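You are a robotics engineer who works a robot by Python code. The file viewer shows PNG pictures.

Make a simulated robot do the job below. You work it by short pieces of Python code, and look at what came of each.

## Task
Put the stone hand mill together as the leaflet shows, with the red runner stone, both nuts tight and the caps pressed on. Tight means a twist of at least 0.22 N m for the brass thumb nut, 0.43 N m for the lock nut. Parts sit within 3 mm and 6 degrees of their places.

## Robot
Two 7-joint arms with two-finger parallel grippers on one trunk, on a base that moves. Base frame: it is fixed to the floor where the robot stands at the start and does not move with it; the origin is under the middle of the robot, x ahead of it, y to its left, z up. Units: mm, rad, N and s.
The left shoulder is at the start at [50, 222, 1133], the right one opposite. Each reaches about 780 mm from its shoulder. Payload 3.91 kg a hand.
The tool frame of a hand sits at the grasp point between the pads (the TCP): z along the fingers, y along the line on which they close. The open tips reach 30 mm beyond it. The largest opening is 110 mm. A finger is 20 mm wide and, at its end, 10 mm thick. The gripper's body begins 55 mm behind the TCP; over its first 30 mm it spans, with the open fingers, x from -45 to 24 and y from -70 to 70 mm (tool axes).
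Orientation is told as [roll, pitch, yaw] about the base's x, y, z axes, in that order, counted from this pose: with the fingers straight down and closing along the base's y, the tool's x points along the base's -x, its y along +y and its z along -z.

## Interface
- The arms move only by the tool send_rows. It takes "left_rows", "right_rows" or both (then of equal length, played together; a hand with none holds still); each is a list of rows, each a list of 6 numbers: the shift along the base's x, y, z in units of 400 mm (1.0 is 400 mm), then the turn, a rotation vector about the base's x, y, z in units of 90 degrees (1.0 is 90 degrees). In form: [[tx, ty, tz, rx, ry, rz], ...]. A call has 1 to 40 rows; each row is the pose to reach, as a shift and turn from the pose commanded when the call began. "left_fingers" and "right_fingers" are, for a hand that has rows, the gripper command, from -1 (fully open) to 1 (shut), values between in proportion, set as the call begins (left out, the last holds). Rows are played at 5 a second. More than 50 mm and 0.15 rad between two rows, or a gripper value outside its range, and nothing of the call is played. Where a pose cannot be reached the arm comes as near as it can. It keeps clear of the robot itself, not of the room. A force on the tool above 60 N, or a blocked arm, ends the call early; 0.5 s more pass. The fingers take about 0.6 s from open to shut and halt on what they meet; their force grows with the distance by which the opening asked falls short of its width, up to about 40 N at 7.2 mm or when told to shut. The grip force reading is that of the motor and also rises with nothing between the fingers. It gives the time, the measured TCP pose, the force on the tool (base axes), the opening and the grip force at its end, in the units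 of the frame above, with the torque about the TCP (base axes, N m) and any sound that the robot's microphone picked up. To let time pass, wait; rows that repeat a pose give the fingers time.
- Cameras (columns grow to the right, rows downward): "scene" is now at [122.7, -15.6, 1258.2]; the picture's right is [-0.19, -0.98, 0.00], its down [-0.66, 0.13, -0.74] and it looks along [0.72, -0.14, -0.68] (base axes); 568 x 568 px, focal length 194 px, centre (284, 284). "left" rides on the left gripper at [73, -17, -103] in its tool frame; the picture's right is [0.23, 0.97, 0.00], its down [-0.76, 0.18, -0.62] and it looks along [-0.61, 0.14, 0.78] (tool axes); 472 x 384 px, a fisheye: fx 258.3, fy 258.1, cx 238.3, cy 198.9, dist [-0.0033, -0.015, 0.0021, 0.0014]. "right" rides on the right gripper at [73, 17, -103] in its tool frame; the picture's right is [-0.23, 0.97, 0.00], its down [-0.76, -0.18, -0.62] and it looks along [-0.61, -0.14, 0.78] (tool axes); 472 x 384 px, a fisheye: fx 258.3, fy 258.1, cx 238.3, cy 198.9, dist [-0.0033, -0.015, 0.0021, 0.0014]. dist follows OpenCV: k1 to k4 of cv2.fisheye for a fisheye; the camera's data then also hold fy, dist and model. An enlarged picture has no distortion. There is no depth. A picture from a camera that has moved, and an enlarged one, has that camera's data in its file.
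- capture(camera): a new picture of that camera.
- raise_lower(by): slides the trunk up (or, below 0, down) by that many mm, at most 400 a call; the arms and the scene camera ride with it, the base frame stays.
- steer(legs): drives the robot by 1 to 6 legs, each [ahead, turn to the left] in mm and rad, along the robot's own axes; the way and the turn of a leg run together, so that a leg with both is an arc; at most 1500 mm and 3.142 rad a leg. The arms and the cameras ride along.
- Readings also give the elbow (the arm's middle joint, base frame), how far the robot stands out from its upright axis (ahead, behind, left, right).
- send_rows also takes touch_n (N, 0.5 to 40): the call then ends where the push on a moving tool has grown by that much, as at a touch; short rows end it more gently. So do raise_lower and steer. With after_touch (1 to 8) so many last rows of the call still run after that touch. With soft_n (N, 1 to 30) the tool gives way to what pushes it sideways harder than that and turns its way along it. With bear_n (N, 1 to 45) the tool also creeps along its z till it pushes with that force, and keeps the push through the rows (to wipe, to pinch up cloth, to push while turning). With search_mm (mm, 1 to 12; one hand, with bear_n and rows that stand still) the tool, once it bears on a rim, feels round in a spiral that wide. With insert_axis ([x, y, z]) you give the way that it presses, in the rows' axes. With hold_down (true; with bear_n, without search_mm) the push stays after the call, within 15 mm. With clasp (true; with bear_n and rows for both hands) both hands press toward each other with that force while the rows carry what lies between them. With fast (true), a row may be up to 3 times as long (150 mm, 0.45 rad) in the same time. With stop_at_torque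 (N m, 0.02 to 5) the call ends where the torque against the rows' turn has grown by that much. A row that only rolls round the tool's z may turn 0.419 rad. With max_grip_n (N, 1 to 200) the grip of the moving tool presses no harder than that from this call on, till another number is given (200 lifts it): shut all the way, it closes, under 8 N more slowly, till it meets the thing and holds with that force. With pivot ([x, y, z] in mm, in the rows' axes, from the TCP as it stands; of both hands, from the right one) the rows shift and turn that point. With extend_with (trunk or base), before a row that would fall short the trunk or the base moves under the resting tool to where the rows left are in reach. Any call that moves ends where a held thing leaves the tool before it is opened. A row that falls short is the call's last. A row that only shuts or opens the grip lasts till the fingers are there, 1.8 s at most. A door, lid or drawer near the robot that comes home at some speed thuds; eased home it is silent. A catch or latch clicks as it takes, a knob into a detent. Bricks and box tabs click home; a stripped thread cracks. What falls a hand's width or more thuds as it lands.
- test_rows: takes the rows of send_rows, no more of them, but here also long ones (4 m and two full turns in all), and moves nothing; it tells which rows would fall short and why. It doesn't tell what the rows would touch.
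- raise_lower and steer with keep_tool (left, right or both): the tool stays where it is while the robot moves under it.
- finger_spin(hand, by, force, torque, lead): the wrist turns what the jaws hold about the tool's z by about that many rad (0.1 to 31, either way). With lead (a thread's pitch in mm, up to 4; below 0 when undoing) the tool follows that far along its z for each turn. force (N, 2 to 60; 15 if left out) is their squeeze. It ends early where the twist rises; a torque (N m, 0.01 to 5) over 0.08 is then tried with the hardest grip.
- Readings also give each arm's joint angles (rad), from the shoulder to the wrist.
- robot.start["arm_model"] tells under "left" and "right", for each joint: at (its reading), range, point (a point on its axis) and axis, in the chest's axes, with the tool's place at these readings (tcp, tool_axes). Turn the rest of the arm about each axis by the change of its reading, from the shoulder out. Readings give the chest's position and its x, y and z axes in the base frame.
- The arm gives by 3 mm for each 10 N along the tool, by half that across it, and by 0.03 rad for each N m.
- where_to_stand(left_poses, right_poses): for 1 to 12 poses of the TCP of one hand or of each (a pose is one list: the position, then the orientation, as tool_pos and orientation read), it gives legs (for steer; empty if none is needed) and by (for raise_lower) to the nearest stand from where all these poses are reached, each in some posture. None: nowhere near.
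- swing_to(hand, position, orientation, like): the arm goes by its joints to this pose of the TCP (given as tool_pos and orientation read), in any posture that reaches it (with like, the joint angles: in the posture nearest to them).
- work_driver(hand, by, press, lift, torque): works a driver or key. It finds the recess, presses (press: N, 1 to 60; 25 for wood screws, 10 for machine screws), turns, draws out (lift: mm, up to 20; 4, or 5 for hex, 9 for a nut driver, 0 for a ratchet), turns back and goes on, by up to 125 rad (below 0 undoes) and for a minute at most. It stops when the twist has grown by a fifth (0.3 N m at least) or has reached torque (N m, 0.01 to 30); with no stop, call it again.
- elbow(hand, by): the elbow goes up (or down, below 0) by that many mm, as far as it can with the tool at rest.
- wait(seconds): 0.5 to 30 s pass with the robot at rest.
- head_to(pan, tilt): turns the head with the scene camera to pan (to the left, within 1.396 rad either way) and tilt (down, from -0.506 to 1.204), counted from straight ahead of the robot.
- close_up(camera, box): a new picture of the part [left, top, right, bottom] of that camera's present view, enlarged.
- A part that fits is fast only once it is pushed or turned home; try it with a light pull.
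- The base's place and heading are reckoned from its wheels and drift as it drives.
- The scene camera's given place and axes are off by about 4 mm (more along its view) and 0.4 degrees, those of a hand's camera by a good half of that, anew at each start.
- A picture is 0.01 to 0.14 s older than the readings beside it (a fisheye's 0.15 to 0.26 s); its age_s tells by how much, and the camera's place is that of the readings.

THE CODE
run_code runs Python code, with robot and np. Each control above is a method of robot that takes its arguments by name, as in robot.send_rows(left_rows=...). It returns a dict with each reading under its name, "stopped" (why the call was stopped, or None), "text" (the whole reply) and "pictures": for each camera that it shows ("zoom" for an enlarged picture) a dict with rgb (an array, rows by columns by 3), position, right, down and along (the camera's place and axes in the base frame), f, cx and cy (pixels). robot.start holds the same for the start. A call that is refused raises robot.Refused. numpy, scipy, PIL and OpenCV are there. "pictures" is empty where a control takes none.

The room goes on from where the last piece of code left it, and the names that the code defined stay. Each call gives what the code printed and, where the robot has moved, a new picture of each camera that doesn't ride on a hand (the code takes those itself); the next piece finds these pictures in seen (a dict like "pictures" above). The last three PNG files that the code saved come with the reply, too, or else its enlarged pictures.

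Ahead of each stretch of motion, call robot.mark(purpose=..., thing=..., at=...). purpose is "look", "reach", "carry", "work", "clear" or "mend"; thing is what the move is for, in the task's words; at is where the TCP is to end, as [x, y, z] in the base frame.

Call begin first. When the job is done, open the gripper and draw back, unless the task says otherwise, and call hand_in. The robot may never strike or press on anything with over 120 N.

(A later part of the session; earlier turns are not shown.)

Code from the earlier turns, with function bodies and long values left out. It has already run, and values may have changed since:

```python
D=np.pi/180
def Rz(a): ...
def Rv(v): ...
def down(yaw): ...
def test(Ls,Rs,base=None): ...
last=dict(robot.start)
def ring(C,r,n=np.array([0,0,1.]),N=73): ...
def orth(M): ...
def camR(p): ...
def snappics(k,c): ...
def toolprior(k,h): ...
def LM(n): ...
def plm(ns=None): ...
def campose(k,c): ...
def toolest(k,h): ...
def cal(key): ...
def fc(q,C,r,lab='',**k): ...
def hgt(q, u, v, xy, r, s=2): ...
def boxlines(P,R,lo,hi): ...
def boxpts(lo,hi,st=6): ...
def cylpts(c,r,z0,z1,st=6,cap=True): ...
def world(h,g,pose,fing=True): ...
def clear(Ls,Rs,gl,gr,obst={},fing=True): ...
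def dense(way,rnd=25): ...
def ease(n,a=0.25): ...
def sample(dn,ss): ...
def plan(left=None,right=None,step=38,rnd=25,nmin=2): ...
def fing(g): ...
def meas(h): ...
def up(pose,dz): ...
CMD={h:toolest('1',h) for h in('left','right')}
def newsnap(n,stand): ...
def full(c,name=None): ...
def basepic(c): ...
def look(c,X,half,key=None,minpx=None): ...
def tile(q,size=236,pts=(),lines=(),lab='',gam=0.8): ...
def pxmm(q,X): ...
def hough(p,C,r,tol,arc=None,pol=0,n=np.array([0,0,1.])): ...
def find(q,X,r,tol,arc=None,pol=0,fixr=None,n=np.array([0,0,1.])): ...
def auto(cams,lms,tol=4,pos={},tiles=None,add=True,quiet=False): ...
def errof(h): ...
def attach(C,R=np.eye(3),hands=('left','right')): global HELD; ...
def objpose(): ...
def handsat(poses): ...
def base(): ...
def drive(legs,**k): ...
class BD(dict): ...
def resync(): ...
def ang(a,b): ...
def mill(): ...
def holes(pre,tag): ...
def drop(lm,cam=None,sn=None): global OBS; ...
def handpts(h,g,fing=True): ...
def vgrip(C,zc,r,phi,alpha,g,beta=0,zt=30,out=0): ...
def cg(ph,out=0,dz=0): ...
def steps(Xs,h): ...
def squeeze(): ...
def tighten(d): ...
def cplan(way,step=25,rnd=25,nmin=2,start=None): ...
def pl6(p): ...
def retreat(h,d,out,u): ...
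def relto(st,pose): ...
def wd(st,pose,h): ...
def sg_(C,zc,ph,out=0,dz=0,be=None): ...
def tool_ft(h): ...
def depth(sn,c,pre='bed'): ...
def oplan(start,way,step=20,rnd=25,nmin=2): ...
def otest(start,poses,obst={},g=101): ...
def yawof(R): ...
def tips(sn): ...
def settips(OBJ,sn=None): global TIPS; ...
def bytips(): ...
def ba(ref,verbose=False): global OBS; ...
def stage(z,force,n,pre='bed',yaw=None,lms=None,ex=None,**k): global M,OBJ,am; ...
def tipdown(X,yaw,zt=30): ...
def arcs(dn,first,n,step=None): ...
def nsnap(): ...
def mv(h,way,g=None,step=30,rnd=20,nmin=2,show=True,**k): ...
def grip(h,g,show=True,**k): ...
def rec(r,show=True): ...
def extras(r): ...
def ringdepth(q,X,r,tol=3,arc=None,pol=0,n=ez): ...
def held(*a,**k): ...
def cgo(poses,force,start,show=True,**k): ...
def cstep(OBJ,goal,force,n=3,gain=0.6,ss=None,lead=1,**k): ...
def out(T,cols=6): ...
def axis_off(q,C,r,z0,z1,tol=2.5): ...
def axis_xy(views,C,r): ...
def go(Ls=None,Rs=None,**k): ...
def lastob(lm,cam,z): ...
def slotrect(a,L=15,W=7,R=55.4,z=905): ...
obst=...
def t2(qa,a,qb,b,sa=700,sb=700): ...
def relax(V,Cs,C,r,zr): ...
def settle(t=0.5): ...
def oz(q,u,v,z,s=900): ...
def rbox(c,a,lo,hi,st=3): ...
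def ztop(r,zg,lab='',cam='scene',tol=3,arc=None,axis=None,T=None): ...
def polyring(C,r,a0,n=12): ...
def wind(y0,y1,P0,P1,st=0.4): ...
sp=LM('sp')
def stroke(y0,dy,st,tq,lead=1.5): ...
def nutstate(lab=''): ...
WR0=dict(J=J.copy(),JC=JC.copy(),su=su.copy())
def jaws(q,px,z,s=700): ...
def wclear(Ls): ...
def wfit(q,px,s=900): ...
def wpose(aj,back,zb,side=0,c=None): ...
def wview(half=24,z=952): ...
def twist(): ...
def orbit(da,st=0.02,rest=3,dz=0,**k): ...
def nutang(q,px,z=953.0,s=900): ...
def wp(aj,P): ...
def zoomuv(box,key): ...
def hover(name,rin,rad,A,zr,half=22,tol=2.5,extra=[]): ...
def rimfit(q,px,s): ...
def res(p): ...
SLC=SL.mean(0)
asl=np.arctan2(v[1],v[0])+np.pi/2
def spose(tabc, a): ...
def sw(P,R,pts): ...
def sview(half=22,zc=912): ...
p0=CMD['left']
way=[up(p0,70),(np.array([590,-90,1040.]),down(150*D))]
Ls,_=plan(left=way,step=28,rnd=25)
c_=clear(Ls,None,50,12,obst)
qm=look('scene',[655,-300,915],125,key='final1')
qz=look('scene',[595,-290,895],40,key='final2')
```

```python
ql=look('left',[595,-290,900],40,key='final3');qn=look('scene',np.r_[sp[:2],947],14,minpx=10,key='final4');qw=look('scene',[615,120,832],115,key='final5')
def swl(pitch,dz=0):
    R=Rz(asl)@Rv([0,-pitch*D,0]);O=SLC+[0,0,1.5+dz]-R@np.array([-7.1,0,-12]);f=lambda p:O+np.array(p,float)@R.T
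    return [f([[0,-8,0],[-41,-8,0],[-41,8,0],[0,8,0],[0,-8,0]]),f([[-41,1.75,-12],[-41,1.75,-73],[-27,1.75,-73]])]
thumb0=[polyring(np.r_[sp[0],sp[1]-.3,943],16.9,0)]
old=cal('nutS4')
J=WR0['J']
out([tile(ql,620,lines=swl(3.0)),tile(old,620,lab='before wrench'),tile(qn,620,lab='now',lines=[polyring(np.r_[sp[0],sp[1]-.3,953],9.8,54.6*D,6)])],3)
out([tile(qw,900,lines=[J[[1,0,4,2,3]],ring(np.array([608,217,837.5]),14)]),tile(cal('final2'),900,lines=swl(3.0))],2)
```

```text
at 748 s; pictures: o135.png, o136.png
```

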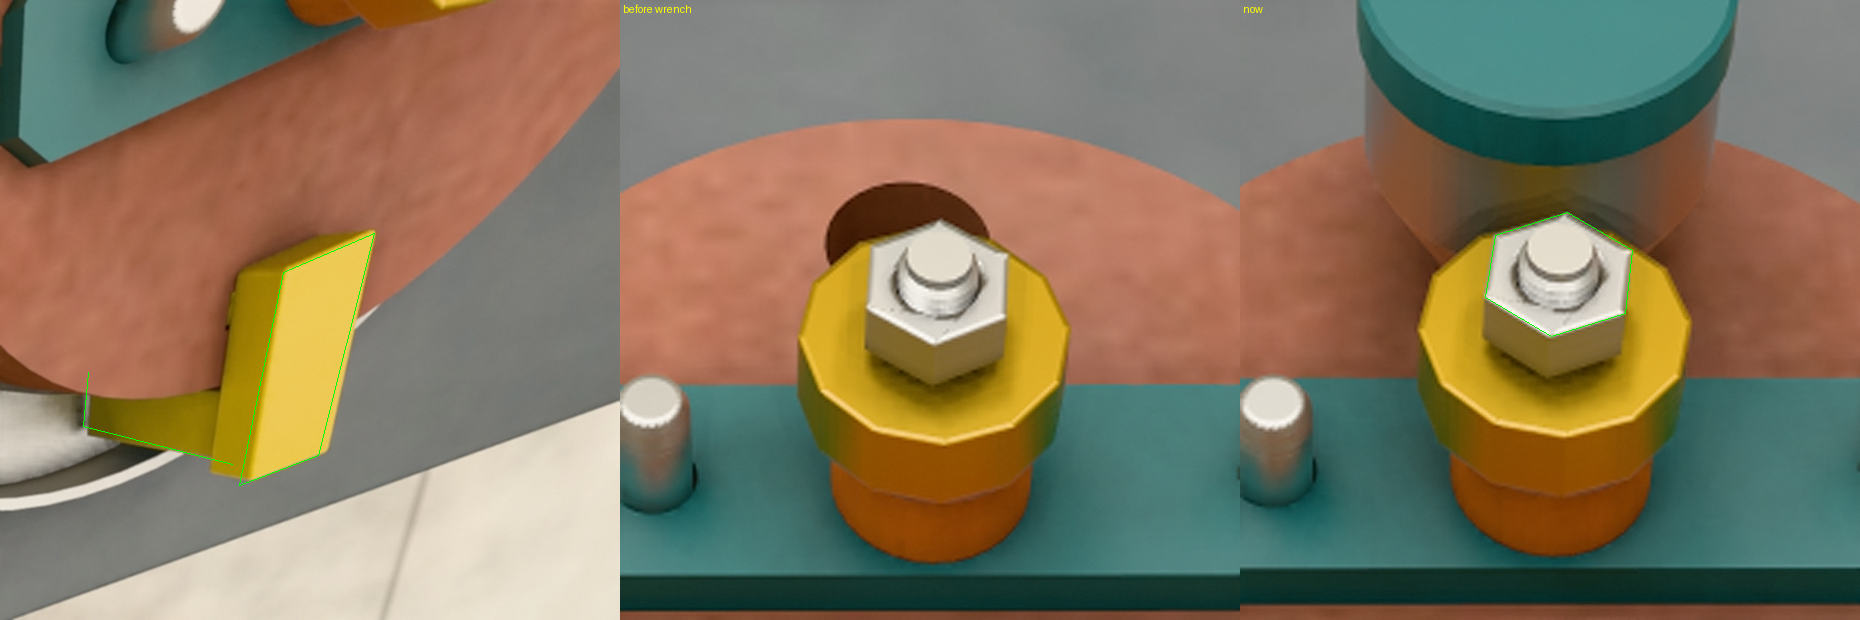

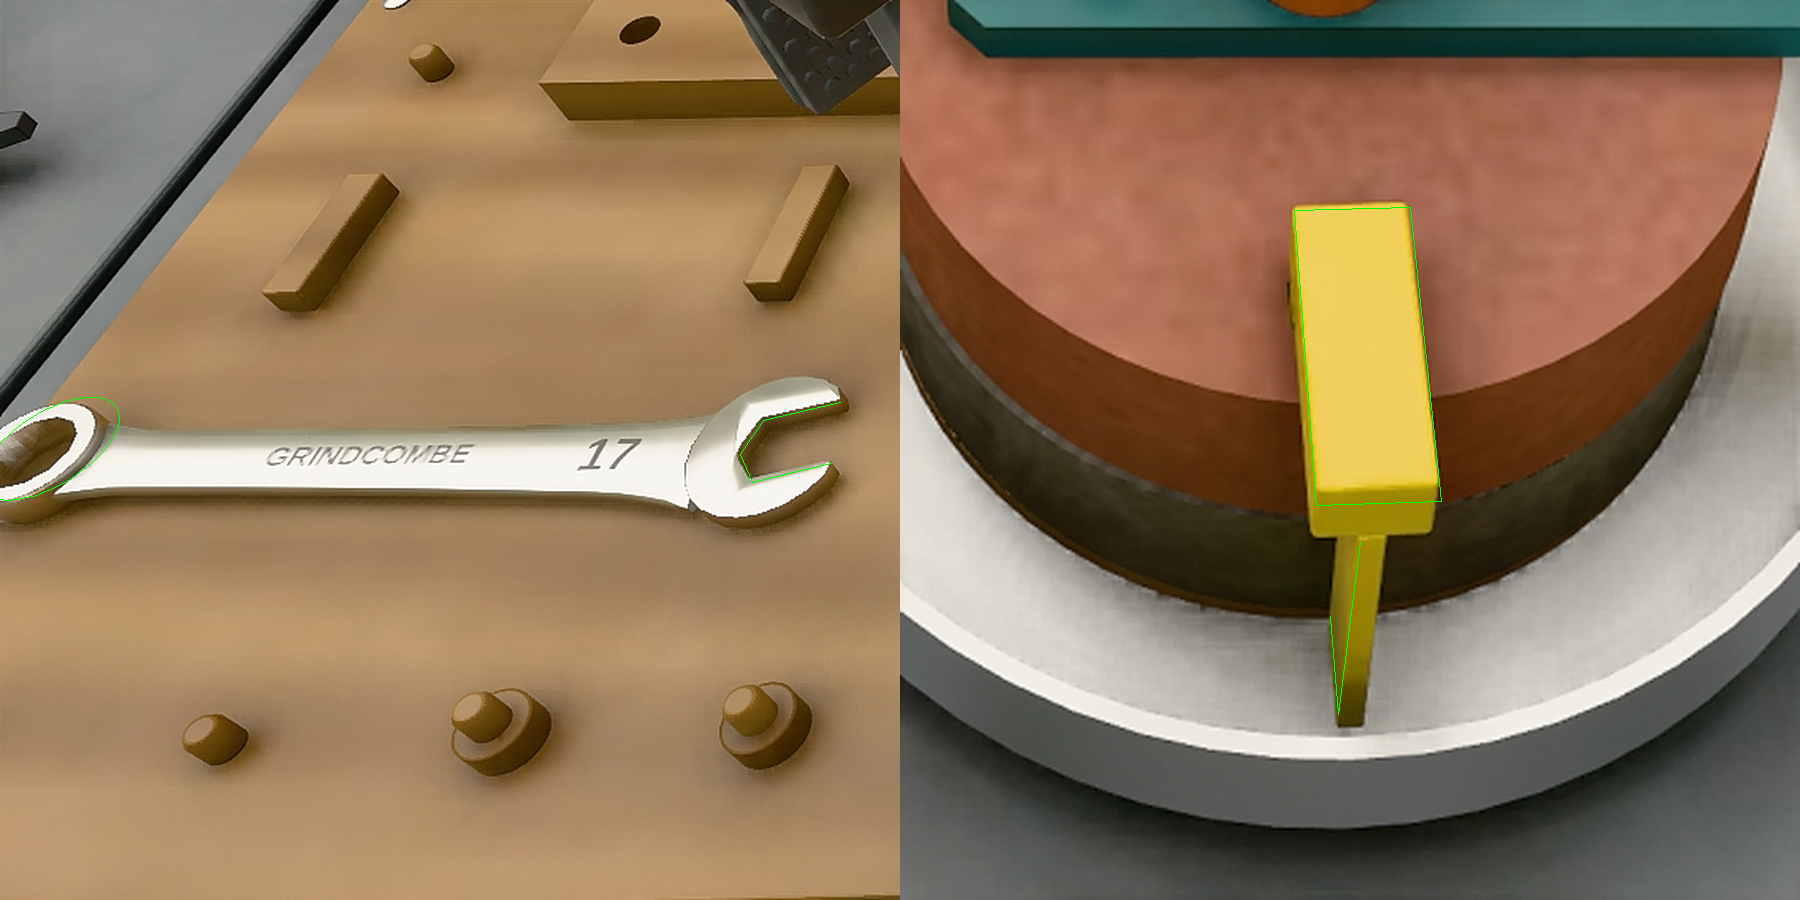

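```python
robot.mark(purpose='clear',thing='stone hand mill',at=list(CMD['right'][0].round()))
SHOW=['left','right'];r=grip('right',60)
```

```text
t 748.8 stopped: None
  left [588.8, -90.2, 1039.9] [0.004, -0.001, 2.617] F [-0.3, 0.8, 0.5] T [0.03, 0.0, -0.01] open 49.8 0.1
  right [700.6, -569.4, 1009.9] [0.001, 0.001, 0.142] F [-0.5, 0.8, 0.0] T [-0.02, -0.04, -0.01] open 59.9 0.0
  err right [ 0.6  0.6 -0.1]
at 749 s; pictures: scene
```

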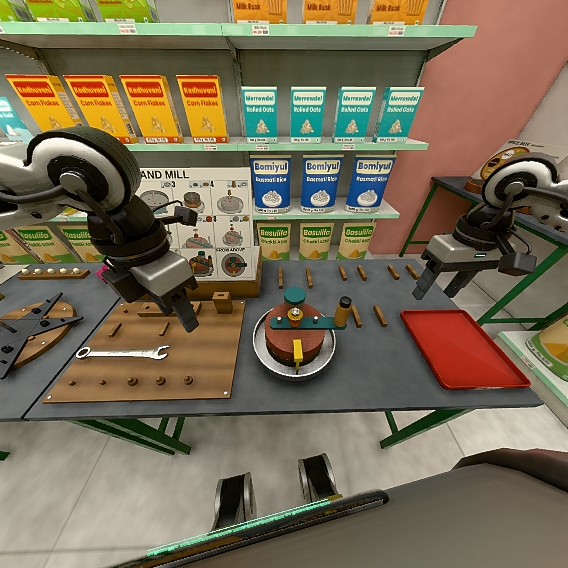

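Request:
hand_in()

```text
Handed in.
```

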